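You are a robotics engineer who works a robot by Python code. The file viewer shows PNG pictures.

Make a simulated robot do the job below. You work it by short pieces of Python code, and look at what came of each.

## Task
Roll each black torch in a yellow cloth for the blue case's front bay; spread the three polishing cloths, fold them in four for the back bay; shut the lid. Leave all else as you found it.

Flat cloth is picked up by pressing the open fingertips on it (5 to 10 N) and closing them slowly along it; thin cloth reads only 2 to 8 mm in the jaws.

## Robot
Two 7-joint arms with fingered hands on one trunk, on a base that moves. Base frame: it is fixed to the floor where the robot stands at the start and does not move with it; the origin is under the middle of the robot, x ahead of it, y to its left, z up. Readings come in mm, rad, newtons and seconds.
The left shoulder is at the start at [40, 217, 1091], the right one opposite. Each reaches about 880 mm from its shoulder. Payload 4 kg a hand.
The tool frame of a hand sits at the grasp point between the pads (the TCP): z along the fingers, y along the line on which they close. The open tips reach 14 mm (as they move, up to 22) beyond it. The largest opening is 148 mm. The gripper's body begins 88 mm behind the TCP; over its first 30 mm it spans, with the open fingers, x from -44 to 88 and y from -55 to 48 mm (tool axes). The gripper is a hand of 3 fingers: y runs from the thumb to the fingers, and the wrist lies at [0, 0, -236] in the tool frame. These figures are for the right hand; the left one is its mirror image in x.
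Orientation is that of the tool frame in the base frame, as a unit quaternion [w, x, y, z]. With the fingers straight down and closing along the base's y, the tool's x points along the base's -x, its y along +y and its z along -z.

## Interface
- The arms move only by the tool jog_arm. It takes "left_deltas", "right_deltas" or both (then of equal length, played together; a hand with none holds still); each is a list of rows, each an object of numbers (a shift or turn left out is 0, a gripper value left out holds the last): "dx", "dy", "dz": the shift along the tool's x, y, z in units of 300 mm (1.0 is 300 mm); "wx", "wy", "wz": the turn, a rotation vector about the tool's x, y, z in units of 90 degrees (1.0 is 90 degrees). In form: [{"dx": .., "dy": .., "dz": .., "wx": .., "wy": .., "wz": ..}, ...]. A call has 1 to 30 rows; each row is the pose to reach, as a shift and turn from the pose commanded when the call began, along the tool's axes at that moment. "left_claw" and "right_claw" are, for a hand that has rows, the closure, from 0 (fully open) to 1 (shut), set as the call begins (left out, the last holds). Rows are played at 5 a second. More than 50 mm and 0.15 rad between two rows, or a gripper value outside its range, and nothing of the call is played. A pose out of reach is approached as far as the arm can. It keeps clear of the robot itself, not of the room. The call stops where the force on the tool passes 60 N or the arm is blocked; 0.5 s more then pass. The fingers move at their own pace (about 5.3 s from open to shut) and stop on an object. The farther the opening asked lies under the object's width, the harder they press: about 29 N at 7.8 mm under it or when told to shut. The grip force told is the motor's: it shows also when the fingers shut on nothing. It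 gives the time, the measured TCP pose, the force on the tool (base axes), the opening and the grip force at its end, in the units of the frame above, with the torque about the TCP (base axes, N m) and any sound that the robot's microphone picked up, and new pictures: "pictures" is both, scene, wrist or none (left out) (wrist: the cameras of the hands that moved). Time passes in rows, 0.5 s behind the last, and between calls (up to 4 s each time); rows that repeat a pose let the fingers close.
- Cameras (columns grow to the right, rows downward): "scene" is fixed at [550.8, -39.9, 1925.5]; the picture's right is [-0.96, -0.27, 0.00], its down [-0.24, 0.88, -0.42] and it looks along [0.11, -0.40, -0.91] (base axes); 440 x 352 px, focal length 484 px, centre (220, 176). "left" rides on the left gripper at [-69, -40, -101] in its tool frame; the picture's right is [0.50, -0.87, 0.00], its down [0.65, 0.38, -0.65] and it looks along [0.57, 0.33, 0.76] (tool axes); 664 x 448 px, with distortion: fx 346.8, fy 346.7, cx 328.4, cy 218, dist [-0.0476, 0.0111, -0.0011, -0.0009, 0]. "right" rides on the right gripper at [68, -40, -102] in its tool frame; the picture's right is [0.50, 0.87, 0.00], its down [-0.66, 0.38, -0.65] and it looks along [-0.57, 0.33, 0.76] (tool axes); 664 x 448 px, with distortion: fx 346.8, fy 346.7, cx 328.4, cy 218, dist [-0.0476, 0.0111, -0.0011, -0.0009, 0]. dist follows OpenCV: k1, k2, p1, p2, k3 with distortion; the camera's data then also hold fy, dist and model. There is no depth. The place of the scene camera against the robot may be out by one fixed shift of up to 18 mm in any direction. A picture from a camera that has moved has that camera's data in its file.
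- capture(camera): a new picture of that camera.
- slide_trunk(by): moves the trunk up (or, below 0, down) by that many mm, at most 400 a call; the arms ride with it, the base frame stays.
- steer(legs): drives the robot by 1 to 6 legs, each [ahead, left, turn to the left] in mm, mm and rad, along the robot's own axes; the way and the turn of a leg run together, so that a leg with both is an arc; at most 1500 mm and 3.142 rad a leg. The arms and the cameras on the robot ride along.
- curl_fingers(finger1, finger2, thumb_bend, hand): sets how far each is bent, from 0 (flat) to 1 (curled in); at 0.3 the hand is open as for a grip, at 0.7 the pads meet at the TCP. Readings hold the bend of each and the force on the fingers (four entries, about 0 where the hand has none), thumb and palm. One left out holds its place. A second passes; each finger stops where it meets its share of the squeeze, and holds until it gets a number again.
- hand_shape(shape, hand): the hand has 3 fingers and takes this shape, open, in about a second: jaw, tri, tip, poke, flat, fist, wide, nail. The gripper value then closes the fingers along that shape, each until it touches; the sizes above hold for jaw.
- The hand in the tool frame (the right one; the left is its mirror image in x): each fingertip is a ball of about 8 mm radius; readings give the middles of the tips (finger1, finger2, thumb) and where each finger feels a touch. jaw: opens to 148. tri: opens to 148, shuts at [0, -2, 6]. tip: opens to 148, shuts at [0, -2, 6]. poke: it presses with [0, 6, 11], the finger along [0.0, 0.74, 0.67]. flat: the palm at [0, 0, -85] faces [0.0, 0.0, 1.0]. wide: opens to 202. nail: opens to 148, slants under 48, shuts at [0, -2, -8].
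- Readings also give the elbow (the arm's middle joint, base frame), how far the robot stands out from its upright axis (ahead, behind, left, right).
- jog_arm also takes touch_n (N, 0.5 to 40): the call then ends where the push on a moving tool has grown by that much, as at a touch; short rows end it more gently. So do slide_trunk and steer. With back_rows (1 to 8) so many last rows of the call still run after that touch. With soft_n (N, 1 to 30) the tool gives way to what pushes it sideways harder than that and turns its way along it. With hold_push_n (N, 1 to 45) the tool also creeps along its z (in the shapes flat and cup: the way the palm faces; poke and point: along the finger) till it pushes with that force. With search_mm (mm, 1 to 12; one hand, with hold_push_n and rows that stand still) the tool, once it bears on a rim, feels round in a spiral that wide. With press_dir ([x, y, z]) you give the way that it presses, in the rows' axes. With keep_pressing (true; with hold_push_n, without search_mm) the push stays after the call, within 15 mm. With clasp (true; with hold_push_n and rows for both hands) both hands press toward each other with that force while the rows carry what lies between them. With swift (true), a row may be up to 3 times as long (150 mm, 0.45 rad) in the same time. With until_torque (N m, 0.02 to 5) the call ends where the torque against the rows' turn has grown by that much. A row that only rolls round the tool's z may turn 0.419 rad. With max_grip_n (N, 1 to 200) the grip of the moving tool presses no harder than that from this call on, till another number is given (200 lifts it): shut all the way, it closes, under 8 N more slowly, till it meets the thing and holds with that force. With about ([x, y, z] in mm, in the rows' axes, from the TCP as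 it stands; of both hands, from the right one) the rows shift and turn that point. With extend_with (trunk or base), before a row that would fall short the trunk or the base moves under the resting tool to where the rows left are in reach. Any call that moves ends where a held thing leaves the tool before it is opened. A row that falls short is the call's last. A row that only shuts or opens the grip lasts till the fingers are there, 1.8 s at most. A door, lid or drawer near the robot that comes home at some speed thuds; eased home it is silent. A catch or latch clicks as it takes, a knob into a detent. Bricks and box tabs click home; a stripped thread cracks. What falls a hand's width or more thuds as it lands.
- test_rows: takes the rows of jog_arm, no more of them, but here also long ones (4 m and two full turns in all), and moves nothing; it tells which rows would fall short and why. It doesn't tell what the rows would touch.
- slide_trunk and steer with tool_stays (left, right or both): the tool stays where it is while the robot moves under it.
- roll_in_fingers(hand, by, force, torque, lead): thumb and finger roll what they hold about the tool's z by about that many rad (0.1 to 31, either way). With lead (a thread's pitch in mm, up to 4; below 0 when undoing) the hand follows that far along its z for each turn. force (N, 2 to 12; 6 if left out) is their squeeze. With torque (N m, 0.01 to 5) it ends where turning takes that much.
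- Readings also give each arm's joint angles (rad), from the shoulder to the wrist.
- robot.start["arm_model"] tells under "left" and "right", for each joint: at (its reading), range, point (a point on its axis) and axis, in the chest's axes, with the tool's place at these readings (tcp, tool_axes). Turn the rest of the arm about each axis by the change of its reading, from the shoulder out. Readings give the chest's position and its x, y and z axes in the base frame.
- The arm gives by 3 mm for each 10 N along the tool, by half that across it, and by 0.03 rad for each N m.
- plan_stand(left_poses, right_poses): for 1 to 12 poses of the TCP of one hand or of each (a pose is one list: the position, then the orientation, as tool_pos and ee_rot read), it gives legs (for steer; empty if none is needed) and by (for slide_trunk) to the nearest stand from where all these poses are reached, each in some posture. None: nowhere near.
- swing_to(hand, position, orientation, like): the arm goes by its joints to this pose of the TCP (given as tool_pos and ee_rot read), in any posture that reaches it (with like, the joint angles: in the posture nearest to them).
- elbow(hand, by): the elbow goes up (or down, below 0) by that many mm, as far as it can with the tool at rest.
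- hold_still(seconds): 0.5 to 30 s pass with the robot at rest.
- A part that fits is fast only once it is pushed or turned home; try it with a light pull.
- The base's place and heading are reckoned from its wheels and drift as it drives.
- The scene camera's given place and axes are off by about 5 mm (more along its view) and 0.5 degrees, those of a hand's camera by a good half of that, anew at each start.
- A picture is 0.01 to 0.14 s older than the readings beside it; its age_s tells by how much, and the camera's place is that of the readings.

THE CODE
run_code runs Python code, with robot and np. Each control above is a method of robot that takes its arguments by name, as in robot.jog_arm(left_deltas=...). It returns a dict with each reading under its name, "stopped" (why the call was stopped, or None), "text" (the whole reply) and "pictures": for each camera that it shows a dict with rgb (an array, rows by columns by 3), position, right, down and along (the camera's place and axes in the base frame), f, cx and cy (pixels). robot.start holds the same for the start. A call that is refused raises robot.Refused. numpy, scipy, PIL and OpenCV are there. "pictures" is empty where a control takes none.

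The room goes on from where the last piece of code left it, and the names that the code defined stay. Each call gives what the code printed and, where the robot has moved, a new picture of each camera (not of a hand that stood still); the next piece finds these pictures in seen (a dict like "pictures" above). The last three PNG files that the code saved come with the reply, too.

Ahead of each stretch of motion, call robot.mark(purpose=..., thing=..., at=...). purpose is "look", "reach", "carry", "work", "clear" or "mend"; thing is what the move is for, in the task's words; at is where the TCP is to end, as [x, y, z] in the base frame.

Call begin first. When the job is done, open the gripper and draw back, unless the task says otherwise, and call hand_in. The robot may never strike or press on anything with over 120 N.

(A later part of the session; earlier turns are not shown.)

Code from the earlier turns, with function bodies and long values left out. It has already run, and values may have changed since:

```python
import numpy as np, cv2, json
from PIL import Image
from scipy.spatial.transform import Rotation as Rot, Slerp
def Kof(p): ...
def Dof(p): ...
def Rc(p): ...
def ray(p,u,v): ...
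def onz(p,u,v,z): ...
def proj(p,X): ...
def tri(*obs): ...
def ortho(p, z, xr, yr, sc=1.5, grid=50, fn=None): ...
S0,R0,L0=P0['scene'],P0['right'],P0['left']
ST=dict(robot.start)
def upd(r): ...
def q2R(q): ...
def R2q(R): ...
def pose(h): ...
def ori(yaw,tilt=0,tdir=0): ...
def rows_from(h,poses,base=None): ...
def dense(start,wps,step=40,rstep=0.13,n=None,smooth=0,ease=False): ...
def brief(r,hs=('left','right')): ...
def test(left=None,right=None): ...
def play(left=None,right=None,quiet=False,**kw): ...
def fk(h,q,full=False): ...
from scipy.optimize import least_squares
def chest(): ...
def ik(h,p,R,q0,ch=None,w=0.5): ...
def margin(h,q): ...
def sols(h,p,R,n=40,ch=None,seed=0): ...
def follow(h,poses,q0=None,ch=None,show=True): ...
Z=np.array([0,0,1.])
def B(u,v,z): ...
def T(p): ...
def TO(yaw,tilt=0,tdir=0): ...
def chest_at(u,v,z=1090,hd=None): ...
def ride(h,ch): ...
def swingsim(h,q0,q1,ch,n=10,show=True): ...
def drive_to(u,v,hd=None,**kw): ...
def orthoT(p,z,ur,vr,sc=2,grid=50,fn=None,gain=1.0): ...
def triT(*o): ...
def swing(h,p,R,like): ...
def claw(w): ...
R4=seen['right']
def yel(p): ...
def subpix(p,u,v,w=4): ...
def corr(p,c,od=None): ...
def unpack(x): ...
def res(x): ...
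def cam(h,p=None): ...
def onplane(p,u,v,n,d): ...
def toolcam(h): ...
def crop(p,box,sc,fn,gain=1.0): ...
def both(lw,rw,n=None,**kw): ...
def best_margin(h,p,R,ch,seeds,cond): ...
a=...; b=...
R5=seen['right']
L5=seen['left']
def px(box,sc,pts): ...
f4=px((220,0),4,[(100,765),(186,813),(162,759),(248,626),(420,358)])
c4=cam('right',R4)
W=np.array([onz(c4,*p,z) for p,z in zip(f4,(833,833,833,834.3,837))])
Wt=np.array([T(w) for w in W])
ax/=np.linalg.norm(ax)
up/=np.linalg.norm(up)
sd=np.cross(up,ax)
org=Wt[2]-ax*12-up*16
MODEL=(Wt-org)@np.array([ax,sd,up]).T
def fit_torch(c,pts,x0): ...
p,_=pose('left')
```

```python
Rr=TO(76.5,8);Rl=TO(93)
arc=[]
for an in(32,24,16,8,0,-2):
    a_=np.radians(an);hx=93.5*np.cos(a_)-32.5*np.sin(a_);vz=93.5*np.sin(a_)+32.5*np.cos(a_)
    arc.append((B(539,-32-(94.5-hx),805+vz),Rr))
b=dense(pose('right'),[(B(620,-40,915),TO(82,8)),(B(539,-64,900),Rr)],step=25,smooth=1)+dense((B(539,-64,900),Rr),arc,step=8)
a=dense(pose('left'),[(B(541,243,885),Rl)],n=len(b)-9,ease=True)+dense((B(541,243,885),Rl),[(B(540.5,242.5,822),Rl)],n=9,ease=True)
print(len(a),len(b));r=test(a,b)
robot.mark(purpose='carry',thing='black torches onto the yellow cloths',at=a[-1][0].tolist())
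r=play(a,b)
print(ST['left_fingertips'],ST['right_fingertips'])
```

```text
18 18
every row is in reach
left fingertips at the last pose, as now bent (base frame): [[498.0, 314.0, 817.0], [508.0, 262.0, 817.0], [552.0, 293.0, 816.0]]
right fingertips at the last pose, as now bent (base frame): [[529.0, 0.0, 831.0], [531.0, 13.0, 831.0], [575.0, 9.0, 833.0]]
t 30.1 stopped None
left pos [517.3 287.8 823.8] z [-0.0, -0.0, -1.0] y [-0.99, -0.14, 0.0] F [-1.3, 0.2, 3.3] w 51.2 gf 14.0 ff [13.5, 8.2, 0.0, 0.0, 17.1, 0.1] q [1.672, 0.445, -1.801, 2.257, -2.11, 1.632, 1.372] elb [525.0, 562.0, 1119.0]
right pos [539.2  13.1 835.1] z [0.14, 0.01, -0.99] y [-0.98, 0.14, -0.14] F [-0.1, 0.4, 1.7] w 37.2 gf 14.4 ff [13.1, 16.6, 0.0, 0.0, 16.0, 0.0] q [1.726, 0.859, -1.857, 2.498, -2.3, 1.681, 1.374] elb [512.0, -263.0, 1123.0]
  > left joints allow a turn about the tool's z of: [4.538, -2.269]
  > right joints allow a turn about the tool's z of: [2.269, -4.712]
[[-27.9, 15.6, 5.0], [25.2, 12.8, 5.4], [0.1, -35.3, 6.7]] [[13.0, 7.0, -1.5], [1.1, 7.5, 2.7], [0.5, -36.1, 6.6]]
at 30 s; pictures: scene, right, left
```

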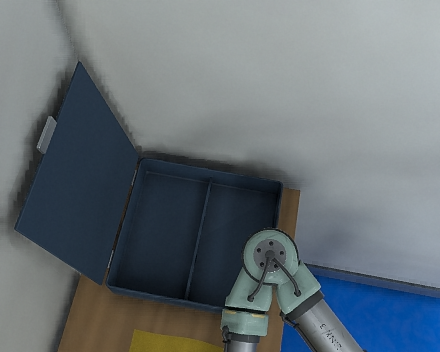

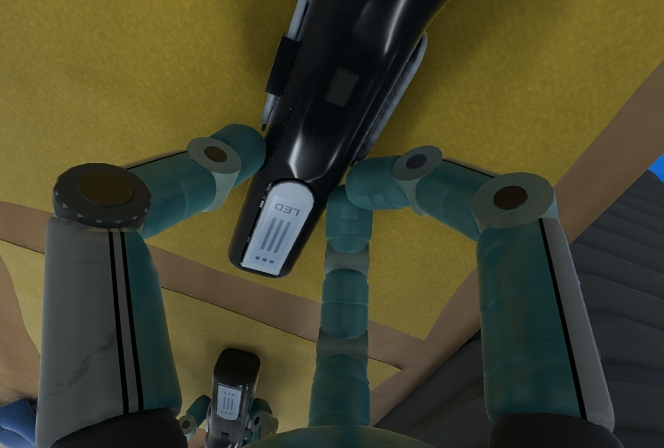

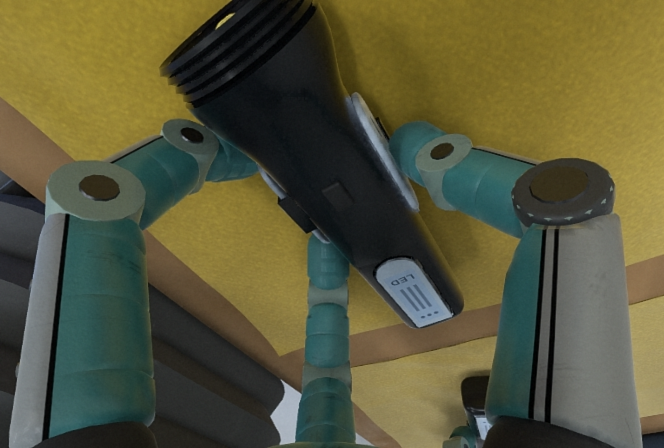

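```python
R6=seen['right'];crop(R6,(190,0,450,350),3,'a.png',1.5)
```

```text
at 30 s; pictures: a.png
```

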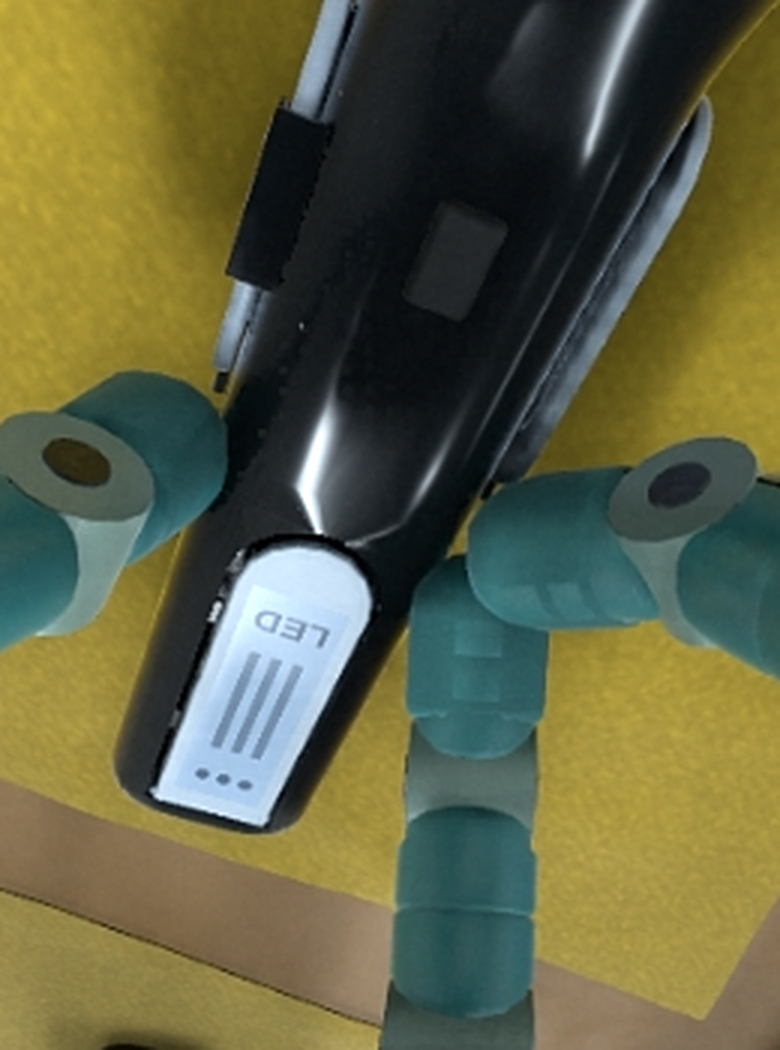

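```python
tr=fit_torch(cam('right',R6),px((190,0),3,[(155,795),(264,822),(223,779),(292,630),(457,260)]),np.r_[pose('right')[0]+B(10,70,0),0,0,-1.5])
pl,Rl=pose('left');pr,Rr=pose('right')
a=[(pl,Rl)]*4+dense((pl,Rl),[(pl+Z*50,Rl),(B(624,75,905),TO(90))],n=13,smooth=1,ease=True)
b=[(pr,Rr)]*4+dense((pr,Rr),[(pr+Z*45,Rr),(B(624,-93,905),TO(90))],n=13,smooth=1,ease=True)
r=test(a,b)
robot.mark(purpose='clear',thing='black torches',at=a[-1][0].tolist())
r=play(a,b,left_claw=claw(72),right_claw=claw(72),max_grip_n=200)
robot.mark(purpose='reach',thing='near edge of the right yellow cloth',at=B(468,33,905).tolist())
r=drive_to(30,125)
```

```text
res 0.41252960024218055 tail [558.5  18.  819.8] head [ 545.4 -136.3  827.7] up [-0.11, 0.06, 0.99]
every row is in reach
left fingertips at the last pose, as now bent (base frame): [[598.0, 154.0, 897.0], [605.0, 102.0, 897.0], [651.0, 131.0, 896.0]]
right fingertips at the last pose, as now bent (base frame): [[625.0, -53.0, 905.0], [623.0, -41.0, 902.0], [666.0, -37.0, 897.0]]
t 36.2 stopped None
left pos [616.4 127.9 901.8] z [-0.0, 0.0, -1.0] y [-1.0, -0.08, -0.0] F [-0.6, 0.5, -0.1] w 71.2 gf 0.1 ff [0.0, 0.0, 0.0, 0.0, 0.1, 0.0] q [1.799, -0.009, -1.703, 1.573, -1.876, 1.733, 1.019] elb [554.0, 400.0, 1170.0]
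right pos [630.4 -40.6 903.9] z [-0.0, 0.01, -1.0] y [-1.0, -0.07, 0.0] F [0.0, -0.5, 0.3] w 72.0 gf 0.0 ff [0.0, 0.1, 0.0, 0.0, 0.1, 0.0] q [1.915, 0.922, -1.859, 2.032, -1.939, 1.768, 0.532] elb [487.0, -282.0, 1165.0]
  > left joints allow a turn about the tool's z of: [4.014, -2.443]
  > right joints allow a turn about the tool's z of: [3.142, -3.491]
t 38.4 stopped None
left pos [466.7  73.2 901.2] z [-0.0, 0.0, -1.0] y [-1.0, -0.09, 0.0] F [-0.1, 0.6, -0.6] w 71.2 gf 0.3 ff [0.0, 0.0, 0.1, 0.0, 0.1, 0.0] q [1.799, -0.01, -1.703, 1.571, -1.876, 1.733, 1.019] elb [403.0, 345.0, 1170.0]
right pos [481.  -95.2 903.5] z [-0.0, 0.0, -1.0] y [-1.0, -0.08, 0.0] F [0.6, -0.4, -0.6] w 72.0 gf 0.0 ff [0.1, 0.0, 0.1, 0.1, 0.0, 0.1] q [1.915, 0.922, -1.861, 2.03, -1.937, 1.768, 0.522] elb [336.0, -336.0, 1165.0]
robot [28.4, 130.1, 0.084] [ 39.3 127.2   0. ] [29.5, 128.1, 1090.0]
at 38 s; pictures: scene, right, left
```

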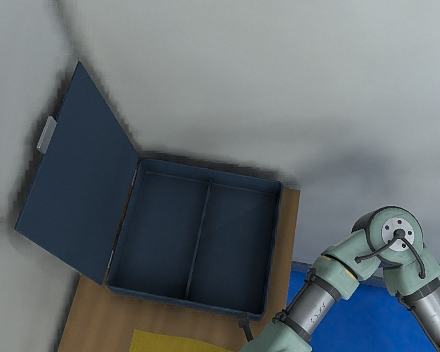

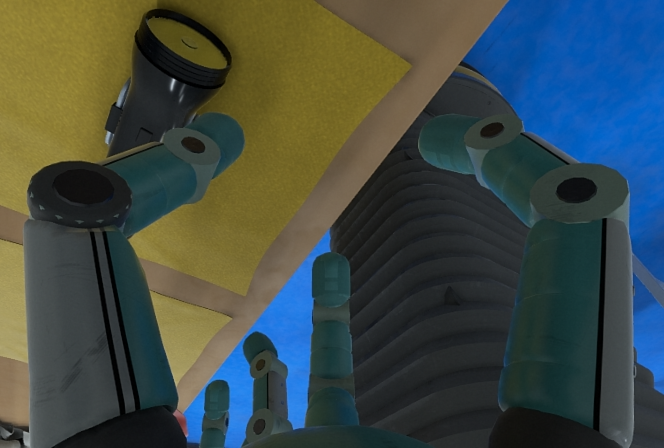

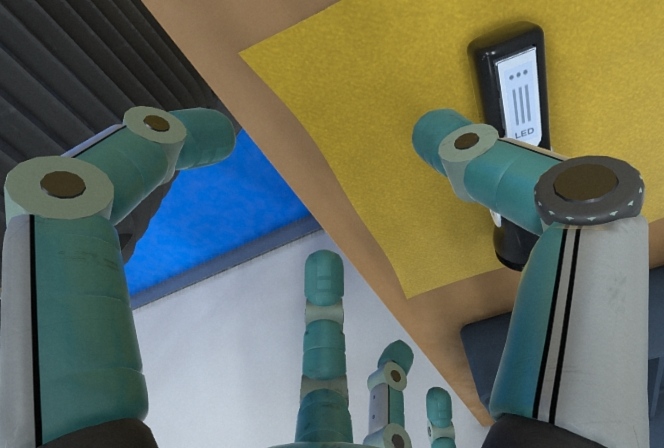

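```python
def pair(z,ur,vr,sc=2,grid=25,fn='a.png',gain=1.0,axis=1):
    ims=[orthoT(cam(h),z,ur,vr,sc,grid,None,gain) for h in('left','right')]
    Image.fromarray(np.concatenate(ims,axis)).save(fn)
pair(801,(400,640),(-200,130),3,25,axis=0,gain=1.3)
for h,p in(('left',(239,52)),('left',(407,298)),('right',(412,65)),('right',(246,296))):
    print(h,T(onz(cam(h),*subpix(seen[h],*p),801)))
```

```text
left [442.4  77.6 801. ]
left [ 440.4 -176.5  801. ]
right [ 438.8 -175.7  801. ]
right [442.1  75.8 801. ]
at 38 s; pictures: a.png
```

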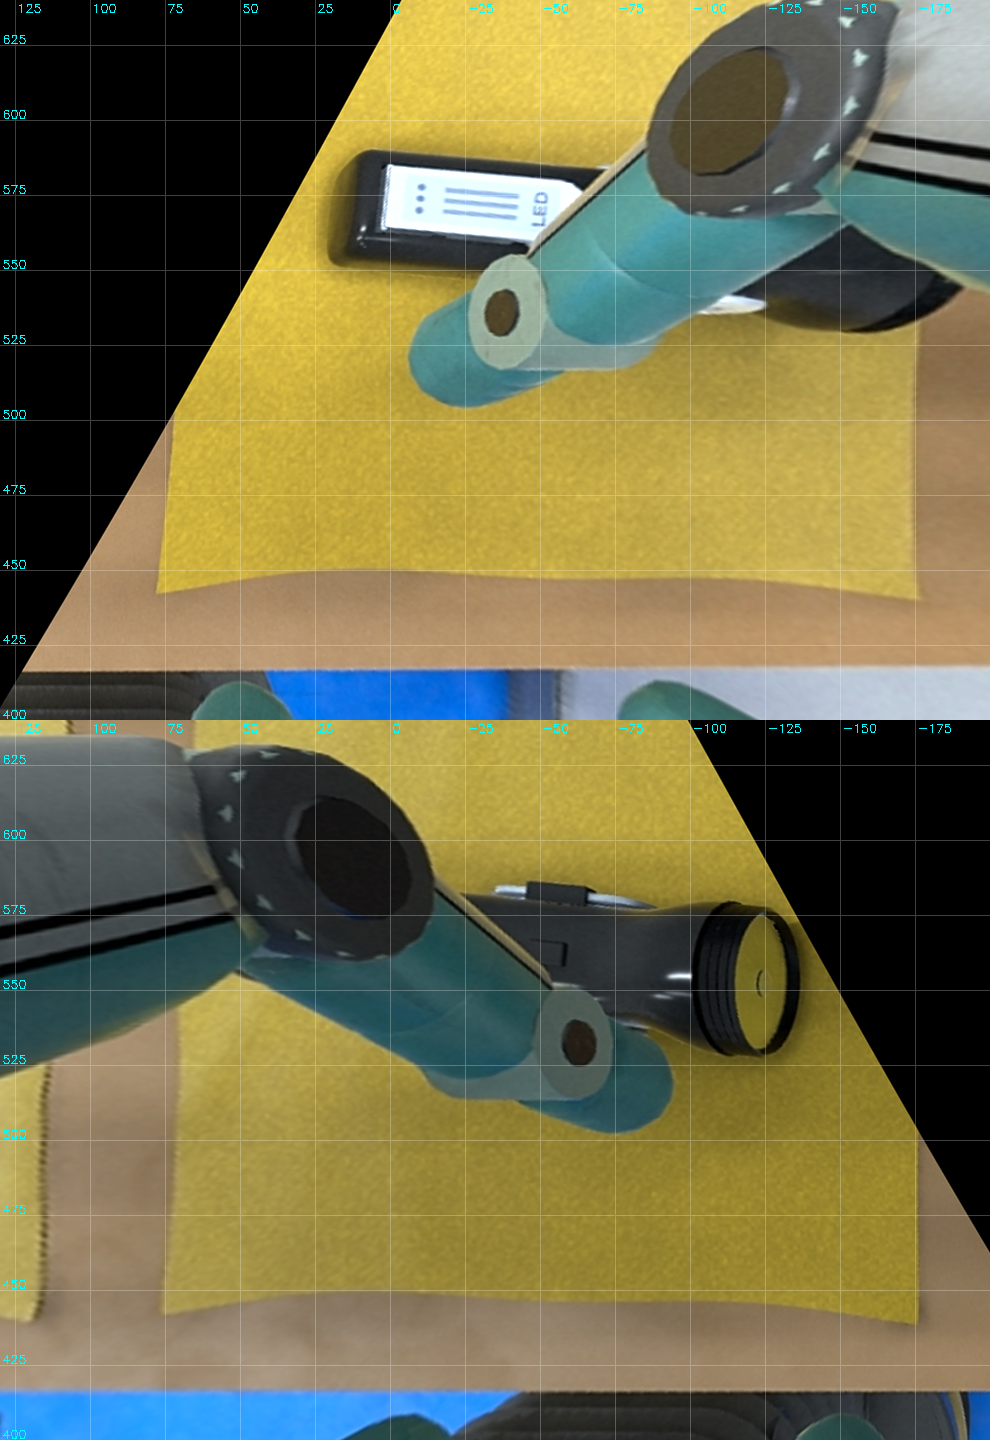

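```python
a,b=both([(B(472,40,820),TO(90))],[(B(471,-140,820),TO(90))],step=14,ease=True)
robot.mark(purpose='reach',thing='near edge of the right yellow cloth',at=a[-1][0].tolist())
r=play(a,b,left_claw=claw(50),right_claw=claw(50))
r=play([pose('left')]*6,[pose('right')]*6,hold_push_n=7)
print(ST['left_fingertips'],ST['right_fingertips'])
```

```text
t 41.1 stopped None
left pos [466.3  79.5 820.5] z [-0.0, 0.0, -1.0] y [-1.0, -0.08, -0.0] F [-0.2, 0.5, 0.0] w 48.6 gf 0.1 ff [0.0, 0.0, 0.1, 0.0, 0.0, 0.0] q [1.658, -0.003, -1.785, 1.595, -1.976, 1.621, 1.096] elb [411.0, 349.0, 1116.0]
right pos [481.1 -98.3 820.7] z [-0.0, 0.01, -1.0] y [-1.0, -0.08, 0.0] F [0.3, -0.3, 0.7] w 49.4 gf 0.0 ff [0.1, 0.0, 0.0, 0.0, 0.1, 0.0] q [1.728, 0.927, -1.892, 2.033, -2.054, 1.614, 0.611] elb [345.0, -337.0, 1119.0]
  > left joints allow a turn about the tool's z of: [4.014, -2.443]
  > right joints allow a turn about the tool's z of: [2.967, -3.665]
t 42.5 stopped None
left pos [466.1  79.4 815.4] z [-0.0, 0.0, -1.0] y [-1.0, -0.09, -0.0] F [-0.2, 0.7, 7.5] w 49.4 gf 0.1 ff [0.0, 0.1, 0.0, 0.0, 0.0, 0.0] q [1.648, -0.005, -1.791, 1.588, -1.981, 1.614, 1.096] elb [411.0, 348.0, 1112.0]
right pos [480.6 -98.5 815.5] z [-0.0, 0.0, -1.0] y [-1.0, -0.08, 0.0] F [0.7, -1.4, 7.5] w 50.2 gf 0.1 ff [0.1, 0.1, 0.0, 0.1, 0.0, 0.0] q [1.714, 0.925, -1.894, 2.03, -2.065, 1.604, 0.616] elb [346.0, -336.0, 1116.0]
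  > left joints allow a turn about the tool's z of: [4.014, -2.443]
  > right joints allow a turn about the tool's z of: [2.967, -3.665]
[[-28.4, 16.0, 7.2], [28.6, 15.7, 6.5], [0.0, -33.8, 6.4]] [[29.5, 16.0, 6.9], [-29.5, 16.9, 7.0], [0.3, -33.0, 5.2]]
at 43 s; pictures: scene, right, left
```

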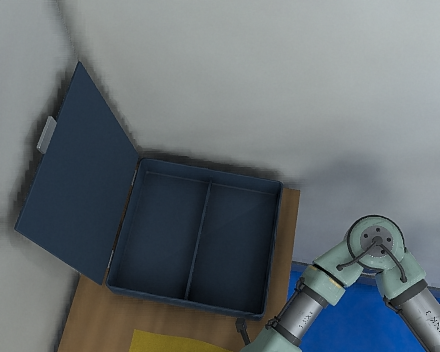

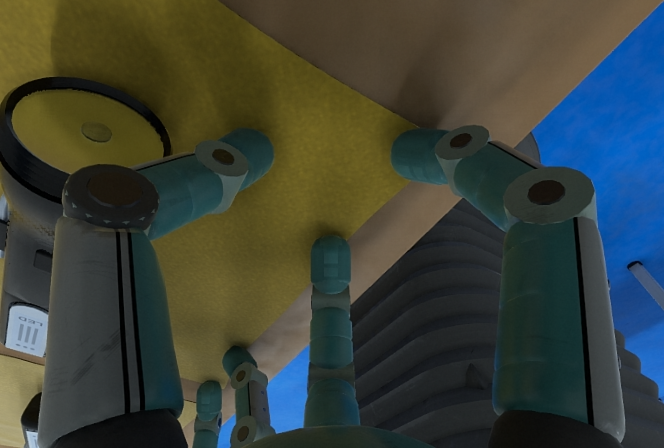

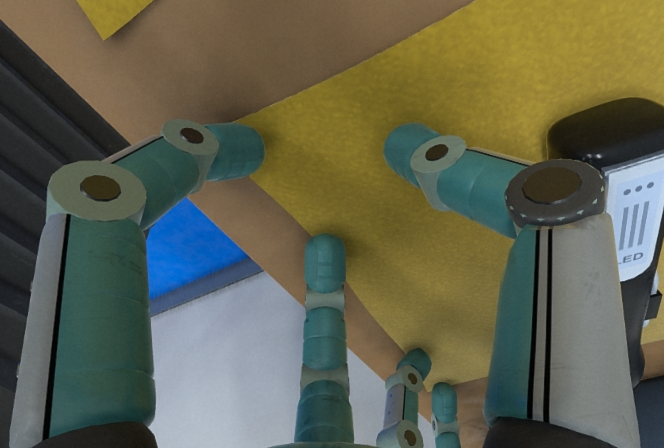

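```python
pl,Rl=pose('left');pr,Rr=pose('right')
a,b=both([(pl+B(20,-10,0),Rl)],[(pr+B(20,10,0),Rr)],n=9)
a+=[a[-1]]*3;b+=[b[-1]]*3
robot.mark(purpose='reach',thing='near edge of the right yellow cloth',at=a[-1][0].tolist())
r=play(a,b,hold_push_n=7,left_claw=1.0,right_claw=1.0)
print(ST['left_fingertips'],ST['right_fingertips'])
```

```text
t 45.5 stopped None
left pos [487.5  70.3 816. ] z [0.0, -0.0, -1.0] y [-1.0, -0.09, 0.0] F [0.2, -2.3, 4.7] w 0.0 gf 28.7 ff [0.0, 0.3, 0.0, 0.0, 0.1, 0.0] q [1.646, -0.038, -1.792, 1.48, -1.958, 1.613, 1.021] elb [411.0, 336.0, 1111.0]
right pos [501.1 -86.7 814.5] z [0.0, -0.0, -1.0] y [-1.0, -0.08, -0.0] F [1.2, 1.2, 5.5] w 7.0 gf 29.0 ff [0.0, 0.0, 0.0, 0.1, 0.1, 0.0] q [1.705, 0.869, -1.885, 1.957, -2.054, 1.602, 0.6] elb [360.0, -321.0, 1116.0]
  > left joints allow a turn about the tool's z of: [4.014, -2.443]
  > right joints allow a turn about the tool's z of: [2.967, -3.665]
[[-7.8, 8.2, 5.9], [10.9, 8.3, 7.0], [0.6, -2.7, 5.9]] [[10.4, 9.7, 4.3], [-11.0, 6.8, 0.3], [0.6, -0.2, 5.1]]
at 46 s; pictures: scene, right, left
```

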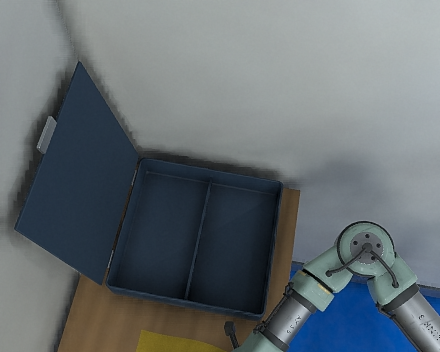

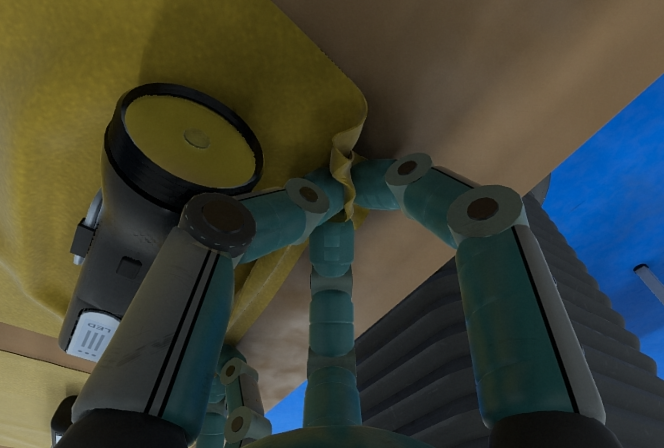

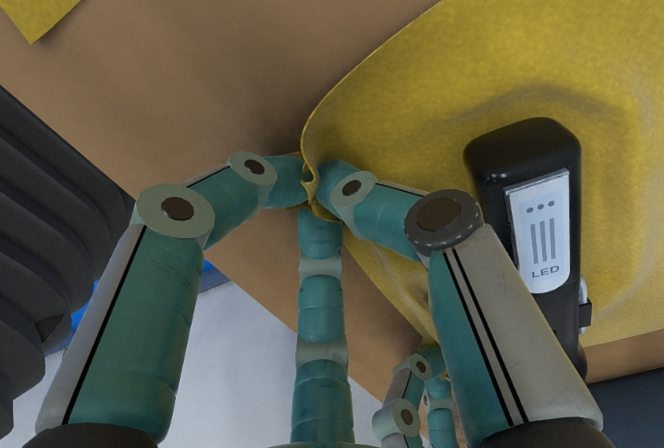

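```python
crop(seen['left'],(450,100,610,330),4,'a.png',1.3)
crop(seen['right'],(30,60,290,380),3,'b.png',2)
print(T(onz(S0,133.5,330,801)),T(onz(seen['scene'],141,331,801)))
cl,cr=cam('left'),cam('right')
print('dot',triT((cl,541.5,207),(cr,85,347)),T(onz(cl,541.5,207,834)))
print('LED',triT((cl,546,272),(cr,95,326)),T(onz(cl,546,272,835)))
print('lens',T(onz(cr,197,139,823)))
```

```text
[ 760.8 -187.2  801. ] [ 743.8 -188.2  801. ]
dot (array([557.6,   0.8, 830.9]), [0.1, 0.1]) [556.7   4.2 834. ]
LED (array([554.1, -30.1, 834.3]), [0.2, 0.2]) [553.7 -28.9 835. ]
lens [ 541.6 -135.6  823. ]
at 46 s; pictures: a.png, b.png
```

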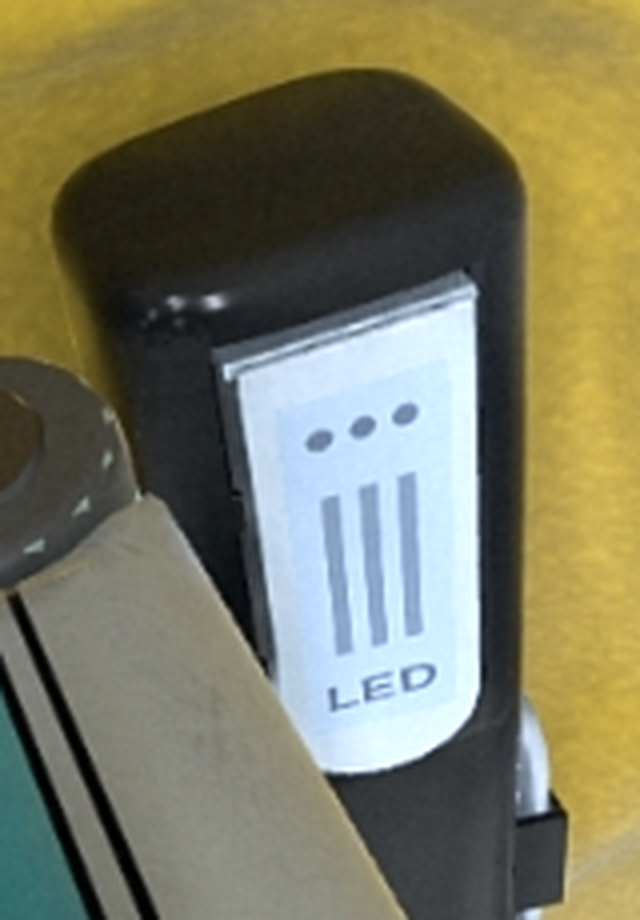

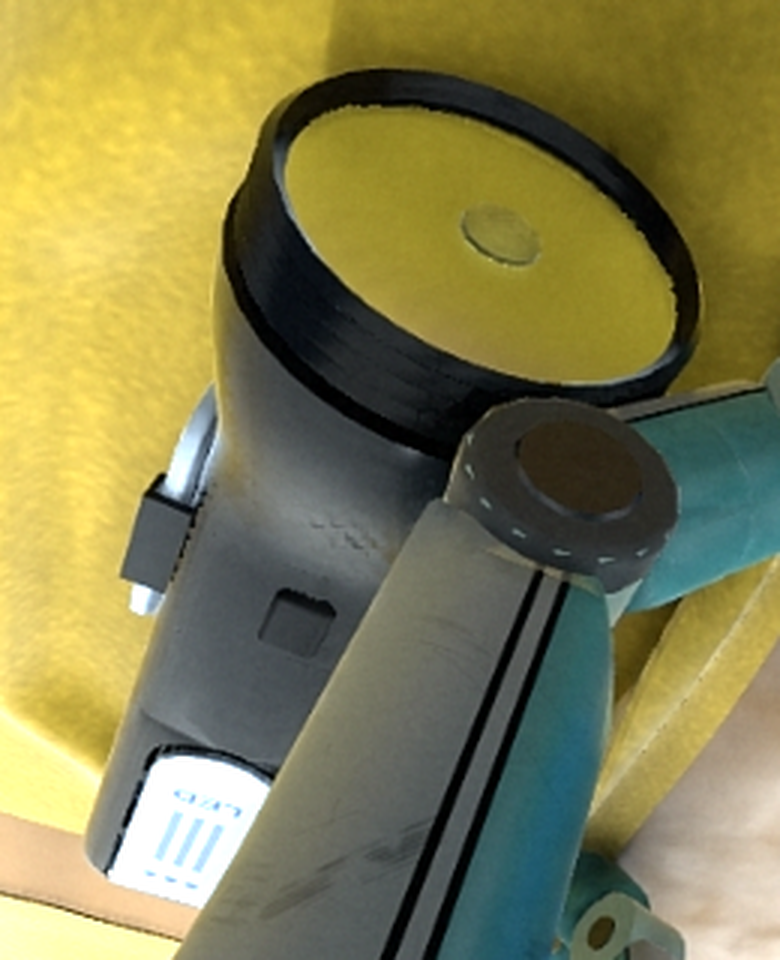

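```python
R9=TO(90)
lw=[(B(u,29,z+14),R9) for u,z in((496,820),(510,843),(532,856),(556,856),(580,847))]
rw=[(B(u,-129,z+14),R9) for u,z in((497,822),(508,846),(528,860),(550,860),(572,853))]
a,b=both(lw,rw,n=13,smooth=1)
r=test(a,b)
robot.mark(purpose='work',thing='fold the yellow cloth over the torch',at=a[-1][0].tolist())
r=play(a,b)
```

```text
every row is in reach
left fingertips at the last pose, as now bent (base frame): [[566.0, 86.0, 853.0], [568.0, 68.0, 852.0], [578.0, 79.0, 853.0]]
right fingertips at the last pose, as now bent (base frame): [[572.0, -91.0, 859.0], [572.0, -70.0, 864.0], [581.0, -80.0, 859.0]]
t 48.7 stopped None
left pos [574.9  78.3 859.1] z [-0.0, -0.0, -1.0] y [-1.0, -0.09, 0.0] F [-0.2, -2.4, 0.9] w 0.0 gf 29.6 ff [0.0, 0.0, 0.0, 0.1, 0.0, 0.0] q [1.709, -0.126, -1.812, 1.044, -1.84, 1.7, 0.616] elb [407.0, 304.0, 1133.0]
right pos [580.1 -80.1 864.2] z [-0.0, -0.0, -1.0] y [-1.0, -0.09, 0.0] F [0.0, 2.1, -0.7] w 6.8 gf 29.0 ff [0.0, 0.1, 0.0, 0.1, 0.1, 0.0] q [1.78, 0.733, -1.864, 1.611, -1.939, 1.696, 0.328] elb [386.0, -281.0, 1143.0]
  > left joints allow a turn about the tool's z of: [3.491, -2.443]
  > right joints allow a turn about the tool's z of: [3.142, -3.316]
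at 49 s; pictures: scene, right, left
```

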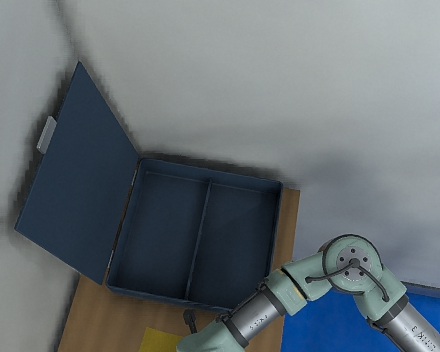

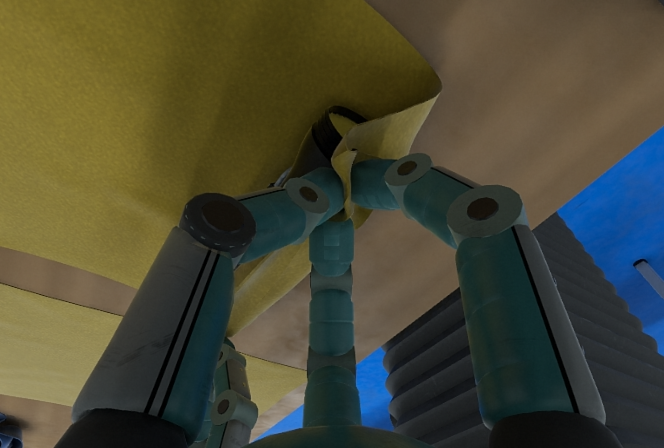

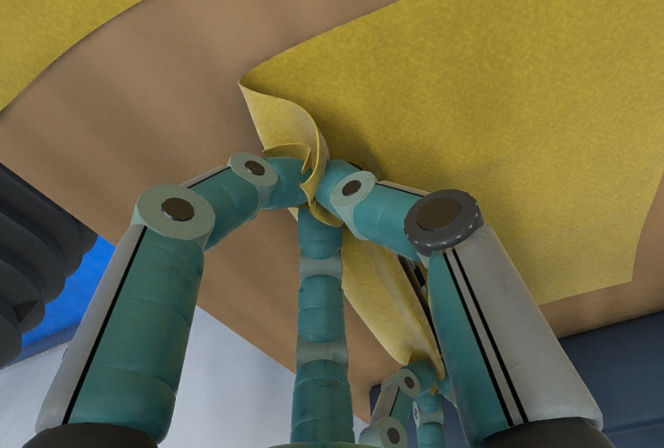

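```python
crop(seen['left'],(200,40,500,420),3,'a.png',1.4)
crop(seen['right'],(190,50,470,380),3,'b.png',2.2)
cl,cr=cam('left'),cam('right')
print('far corner',T(onz(seen['scene'],147,327,801)),T(onz(cl,631,281,801)))
print('fold L',T(onz(cl,239,81,812)),'fold R',T(onz(cr,441,90,812)))
print('head rim top',T(onz(cr,335,106,802)),T(onz(cr,313,128,823)))
```

```text
far corner [ 732.8 -199.   801. ] [ 718.  -192.3  801. ]
fold L [562.1  70.2 812. ] fold R [ 538.7 -174.9  812. ]
head rim top [ 573.8 -140.7  802. ] [ 582.  -134.3  823. ]
at 49 s; pictures: a.png, b.png
```

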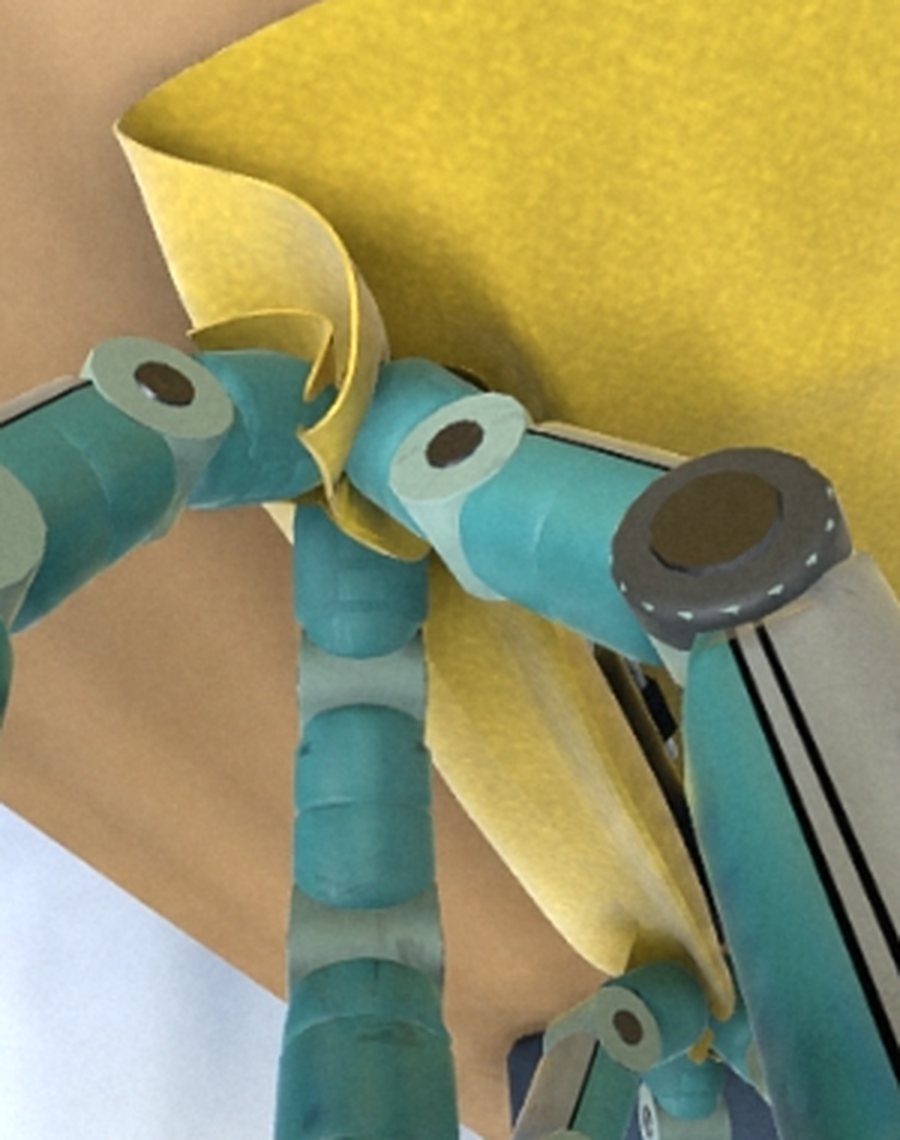

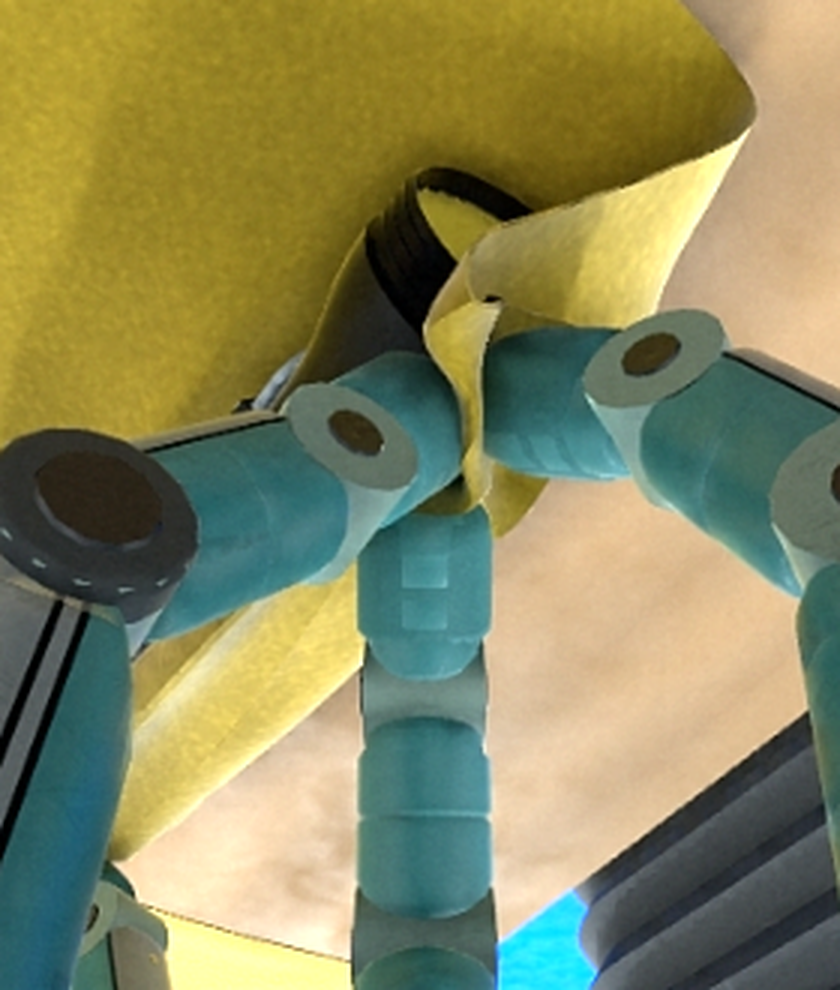

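```python
a,b=both([(B(600,29,855),R9)],[(B(592,-129,858),R9)],n=4)
robot.mark(purpose='work',thing='fold the yellow cloth over the torch',at=a[-1][0].tolist())
r=play(a,b,quiet=True)
pl,_=pose('left');pr,_=pose('right')
a,b=both([(pl+B(8,0,0),R9)],[(pr+B(8,0,0),R9)],n=5)
a+=dense(a[-1],[(pl+B(40,0,0),R9),(pl+B(45,15,40),R9),(pl+B(0,60,90),R9)],n=10,smooth=1)
b+=dense(b[-1],[(pr+B(40,0,0),R9),(pr+B(45,0,40),R9),(pr+B(0,20,90),R9)],n=10,smooth=1)
r=test(a,b)
robot.mark(purpose='clear',thing='yellow cloth flap',at=a[-1][0].tolist())
r=play(a,b,left_claw=claw(50),right_claw=claw(50))
```

```text
every row is in reach
left fingertips at the last pose, as now bent (base frame): [[581.0, 147.0, 939.0], [584.0, 129.0, 938.0], [593.0, 140.0, 939.0]]
right fingertips at the last pose, as now bent (base frame): [[590.0, -69.0, 943.0], [590.0, -48.0, 948.0], [599.0, -59.0, 943.0]]
t 53.6 stopped None
left pos [590.2 139.9 944.4] z [0.01, 0.0, -1.0] y [-1.0, -0.09, -0.01] F [-0.2, 0.4, 0.0] w 48.9 gf 0.0 ff [0.0, 0.0, 0.0, 0.1, 0.0, 0.1] q [1.866, 0.003, -1.806, 1.084, -1.782, 1.819, 0.466] elb [398.0, 350.0, 1190.0]
right pos [598.7 -58.5 948.4] z [0.01, 0.0, -1.0] y [-1.0, -0.09, -0.01] F [0.8, -0.5, -0.3] w 50.4 gf 0.0 ff [0.1, 0.0, 0.0, 0.1, 0.0, 0.0] q [1.925, 0.642, -1.855, 1.48, -1.874, 1.843, 0.208] elb [391.0, -253.0, 1190.0]
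  > left joints allow a turn about the tool's z of: [3.316, -2.618]
  > right joints allow a turn about the tool's z of: [3.316, -3.142]
at 54 s; pictures: scene, right, left
```

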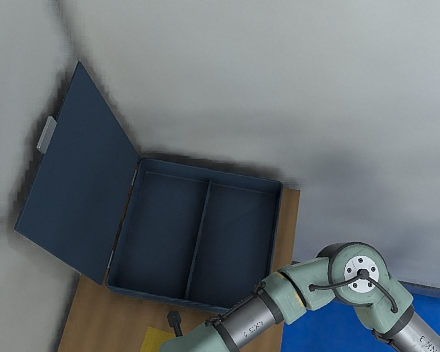

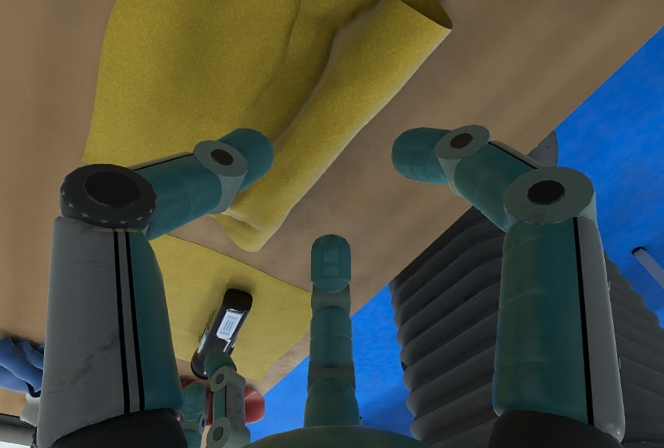

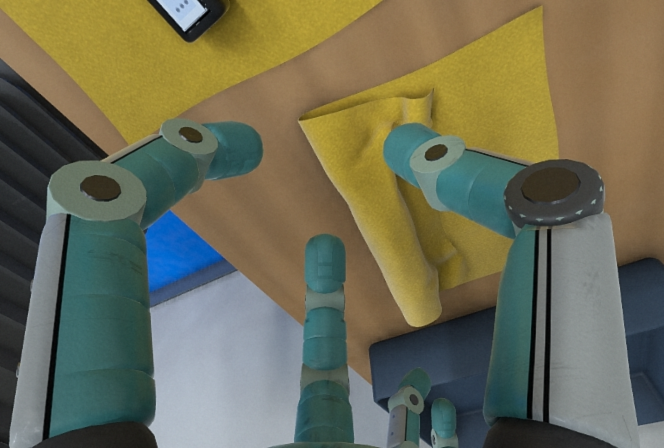

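```python
FA={h:cam(h) for h in('left','right')}
pair(801,(480,800),(-230,130),2.2,25,gain=1.3)
pair(830,(480,800),(-230,130),2.2,25,fn='b.png',gain=1.3)
orthoT(cam('right'),820,(400,700),(100,400),3,25,'c.png',1.5)
```

```text
at 54 s; pictures: a.png, b.png, c.png
```

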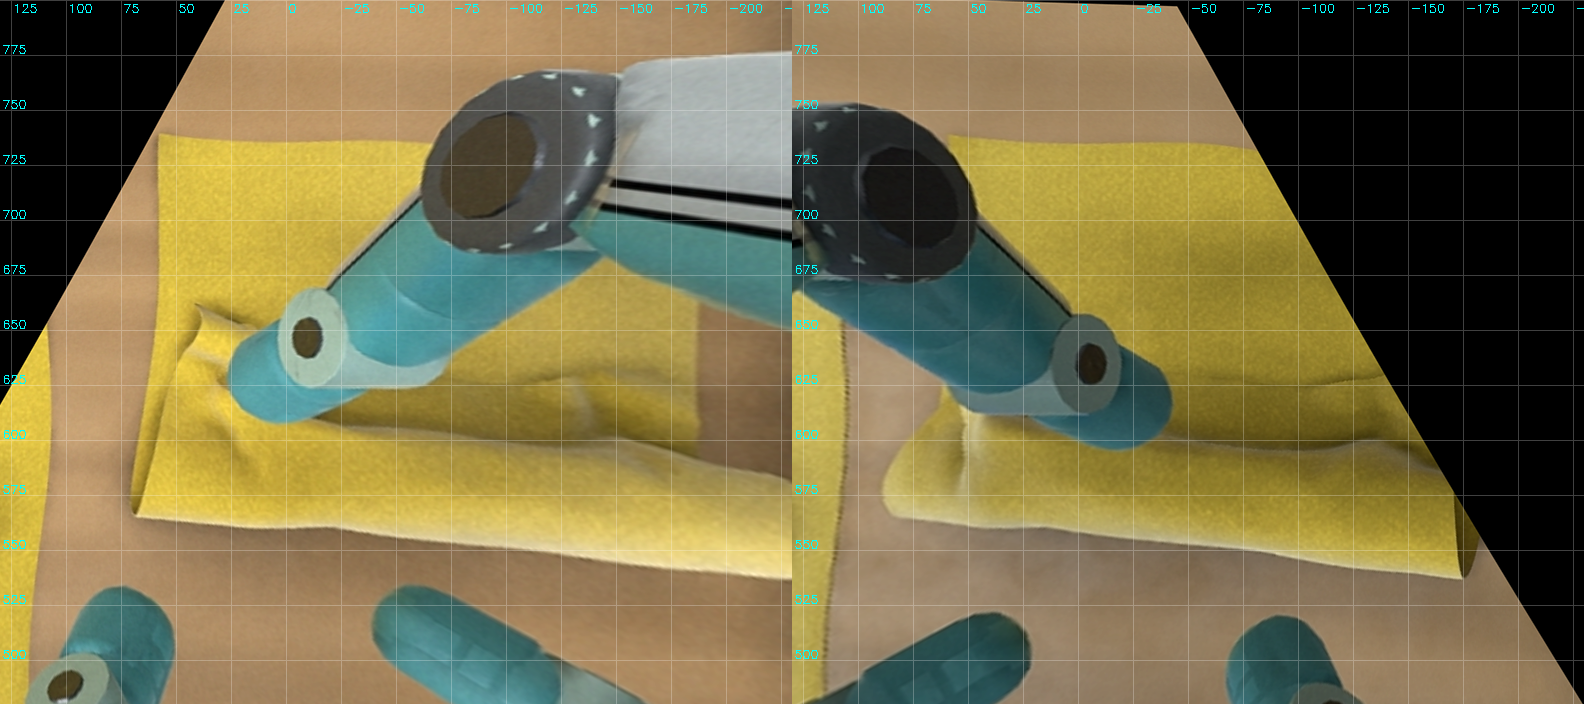

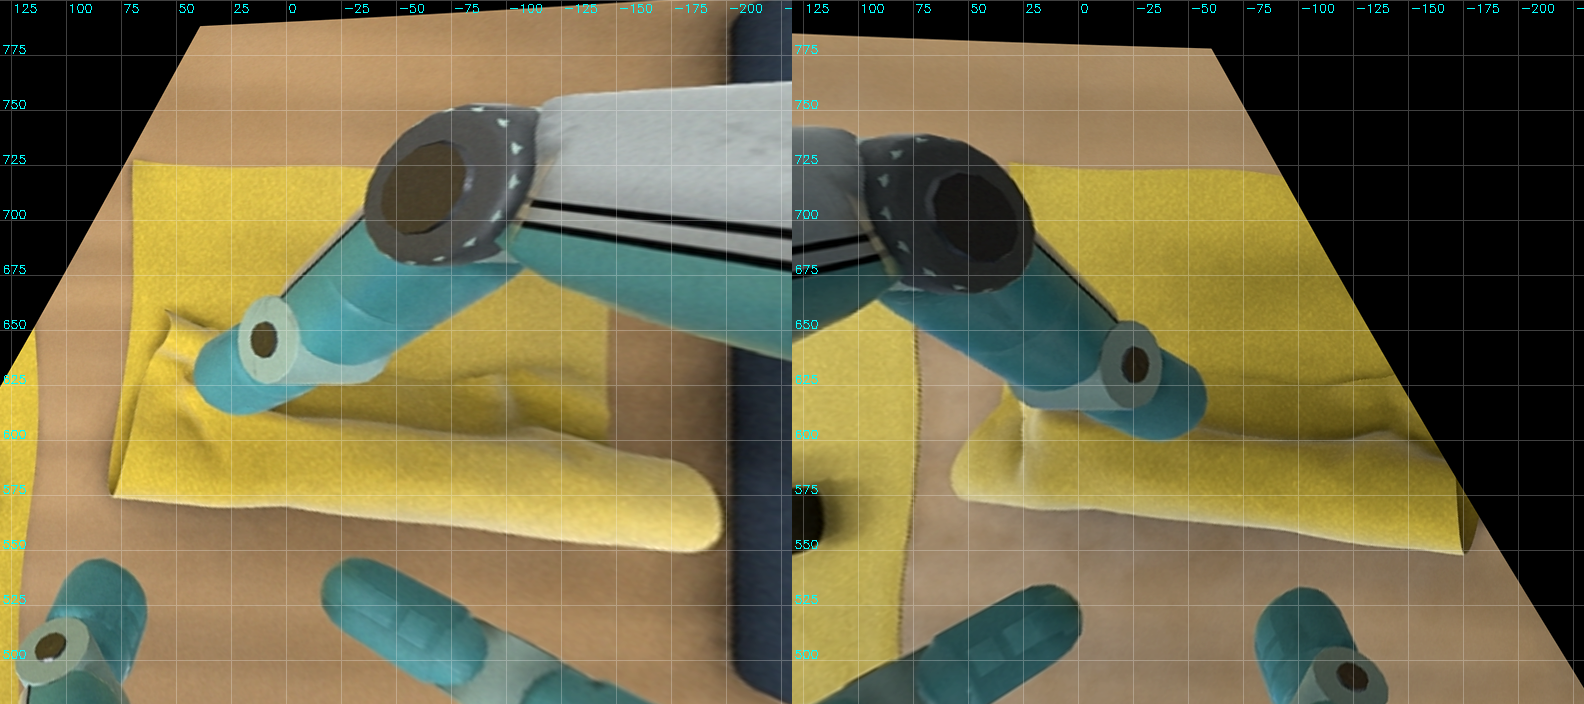

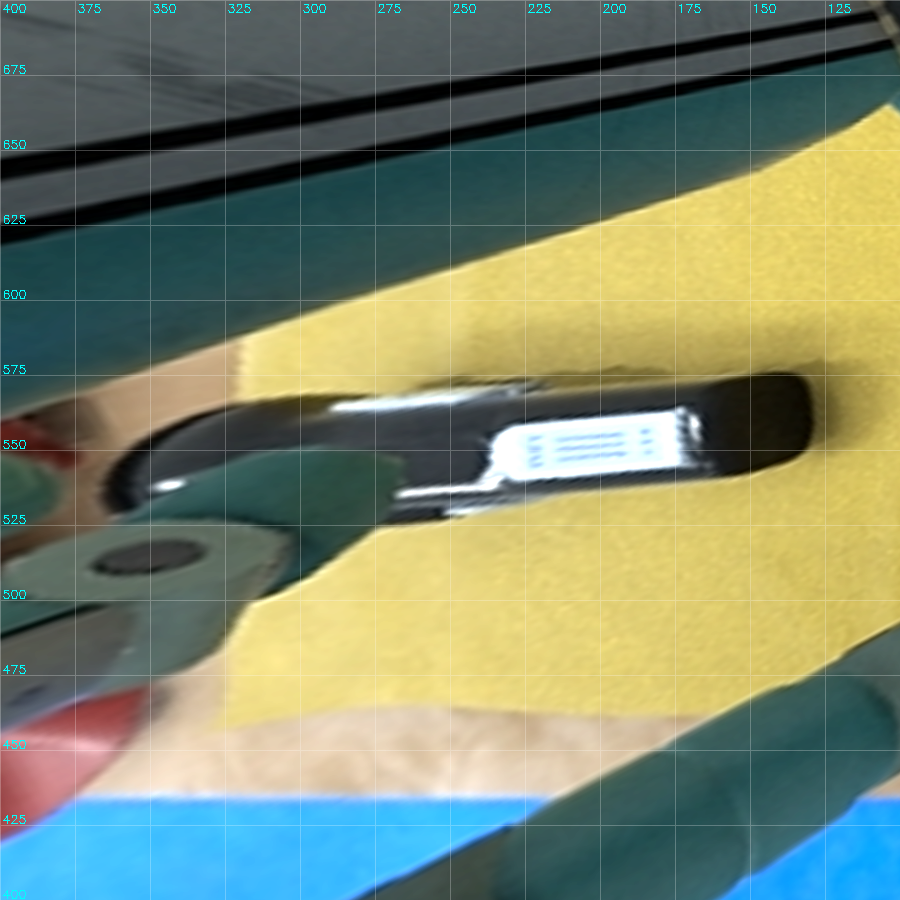

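```python
a,b=both([(B(480,333,890),R9),(B(472,333,820),R9)],[(B(480,151,890),R9),(B(471,151,820),R9)],step=26,smooth=2,ease=True)
print(len(a));r=test(a,b)
robot.mark(purpose='reach',thing='near edge of the left yellow cloth',at=a[-1][0].tolist())
r=play(a,b)
```

```text
16
every row is in reach
left fingertips at the last pose, as now bent (base frame): [[424.0, 400.0, 814.0], [429.0, 343.0, 814.0], [476.0, 375.0, 814.0]]
right fingertips at the last pose, as now bent (base frame): [[442.0, 160.0, 814.0], [437.0, 218.0, 814.0], [489.0, 193.0, 813.0]]
t 57.9 stopped None
left pos [443.5 373.5 820.1] z [-0.0, -0.0, -1.0] y [-1.0, -0.08, 0.0] F [-0.3, 0.7, 0.5] w 48.6 gf 0.1 ff [0.0, 0.0, 0.0, 0.0, 0.1, 0.1] q [1.735, 0.777, -1.904, 2.037, -2.032, 1.576, 0.768] elb [303.0, 607.0, 1127.0]
right pos [455.9 191.9 820. ] z [-0.01, -0.0, -1.0] y [-1.0, -0.08, 0.01] F [0.9, 0.1, 0.2] w 50.4 gf 0.0 ff [0.1, 0.0, 0.0, 0.0, 0.1, 0.0] q [1.63, 0.168, -1.751, 1.758, -2.049, 1.67, 1.077] elb [448.0, -84.0, 1106.9]
  > left joints allow a turn about the tool's z of: [3.84, -2.793]
  > right joints allow a turn about the tool's z of: [2.443, -4.189]
at 58 s; pictures: scene, right, left
```

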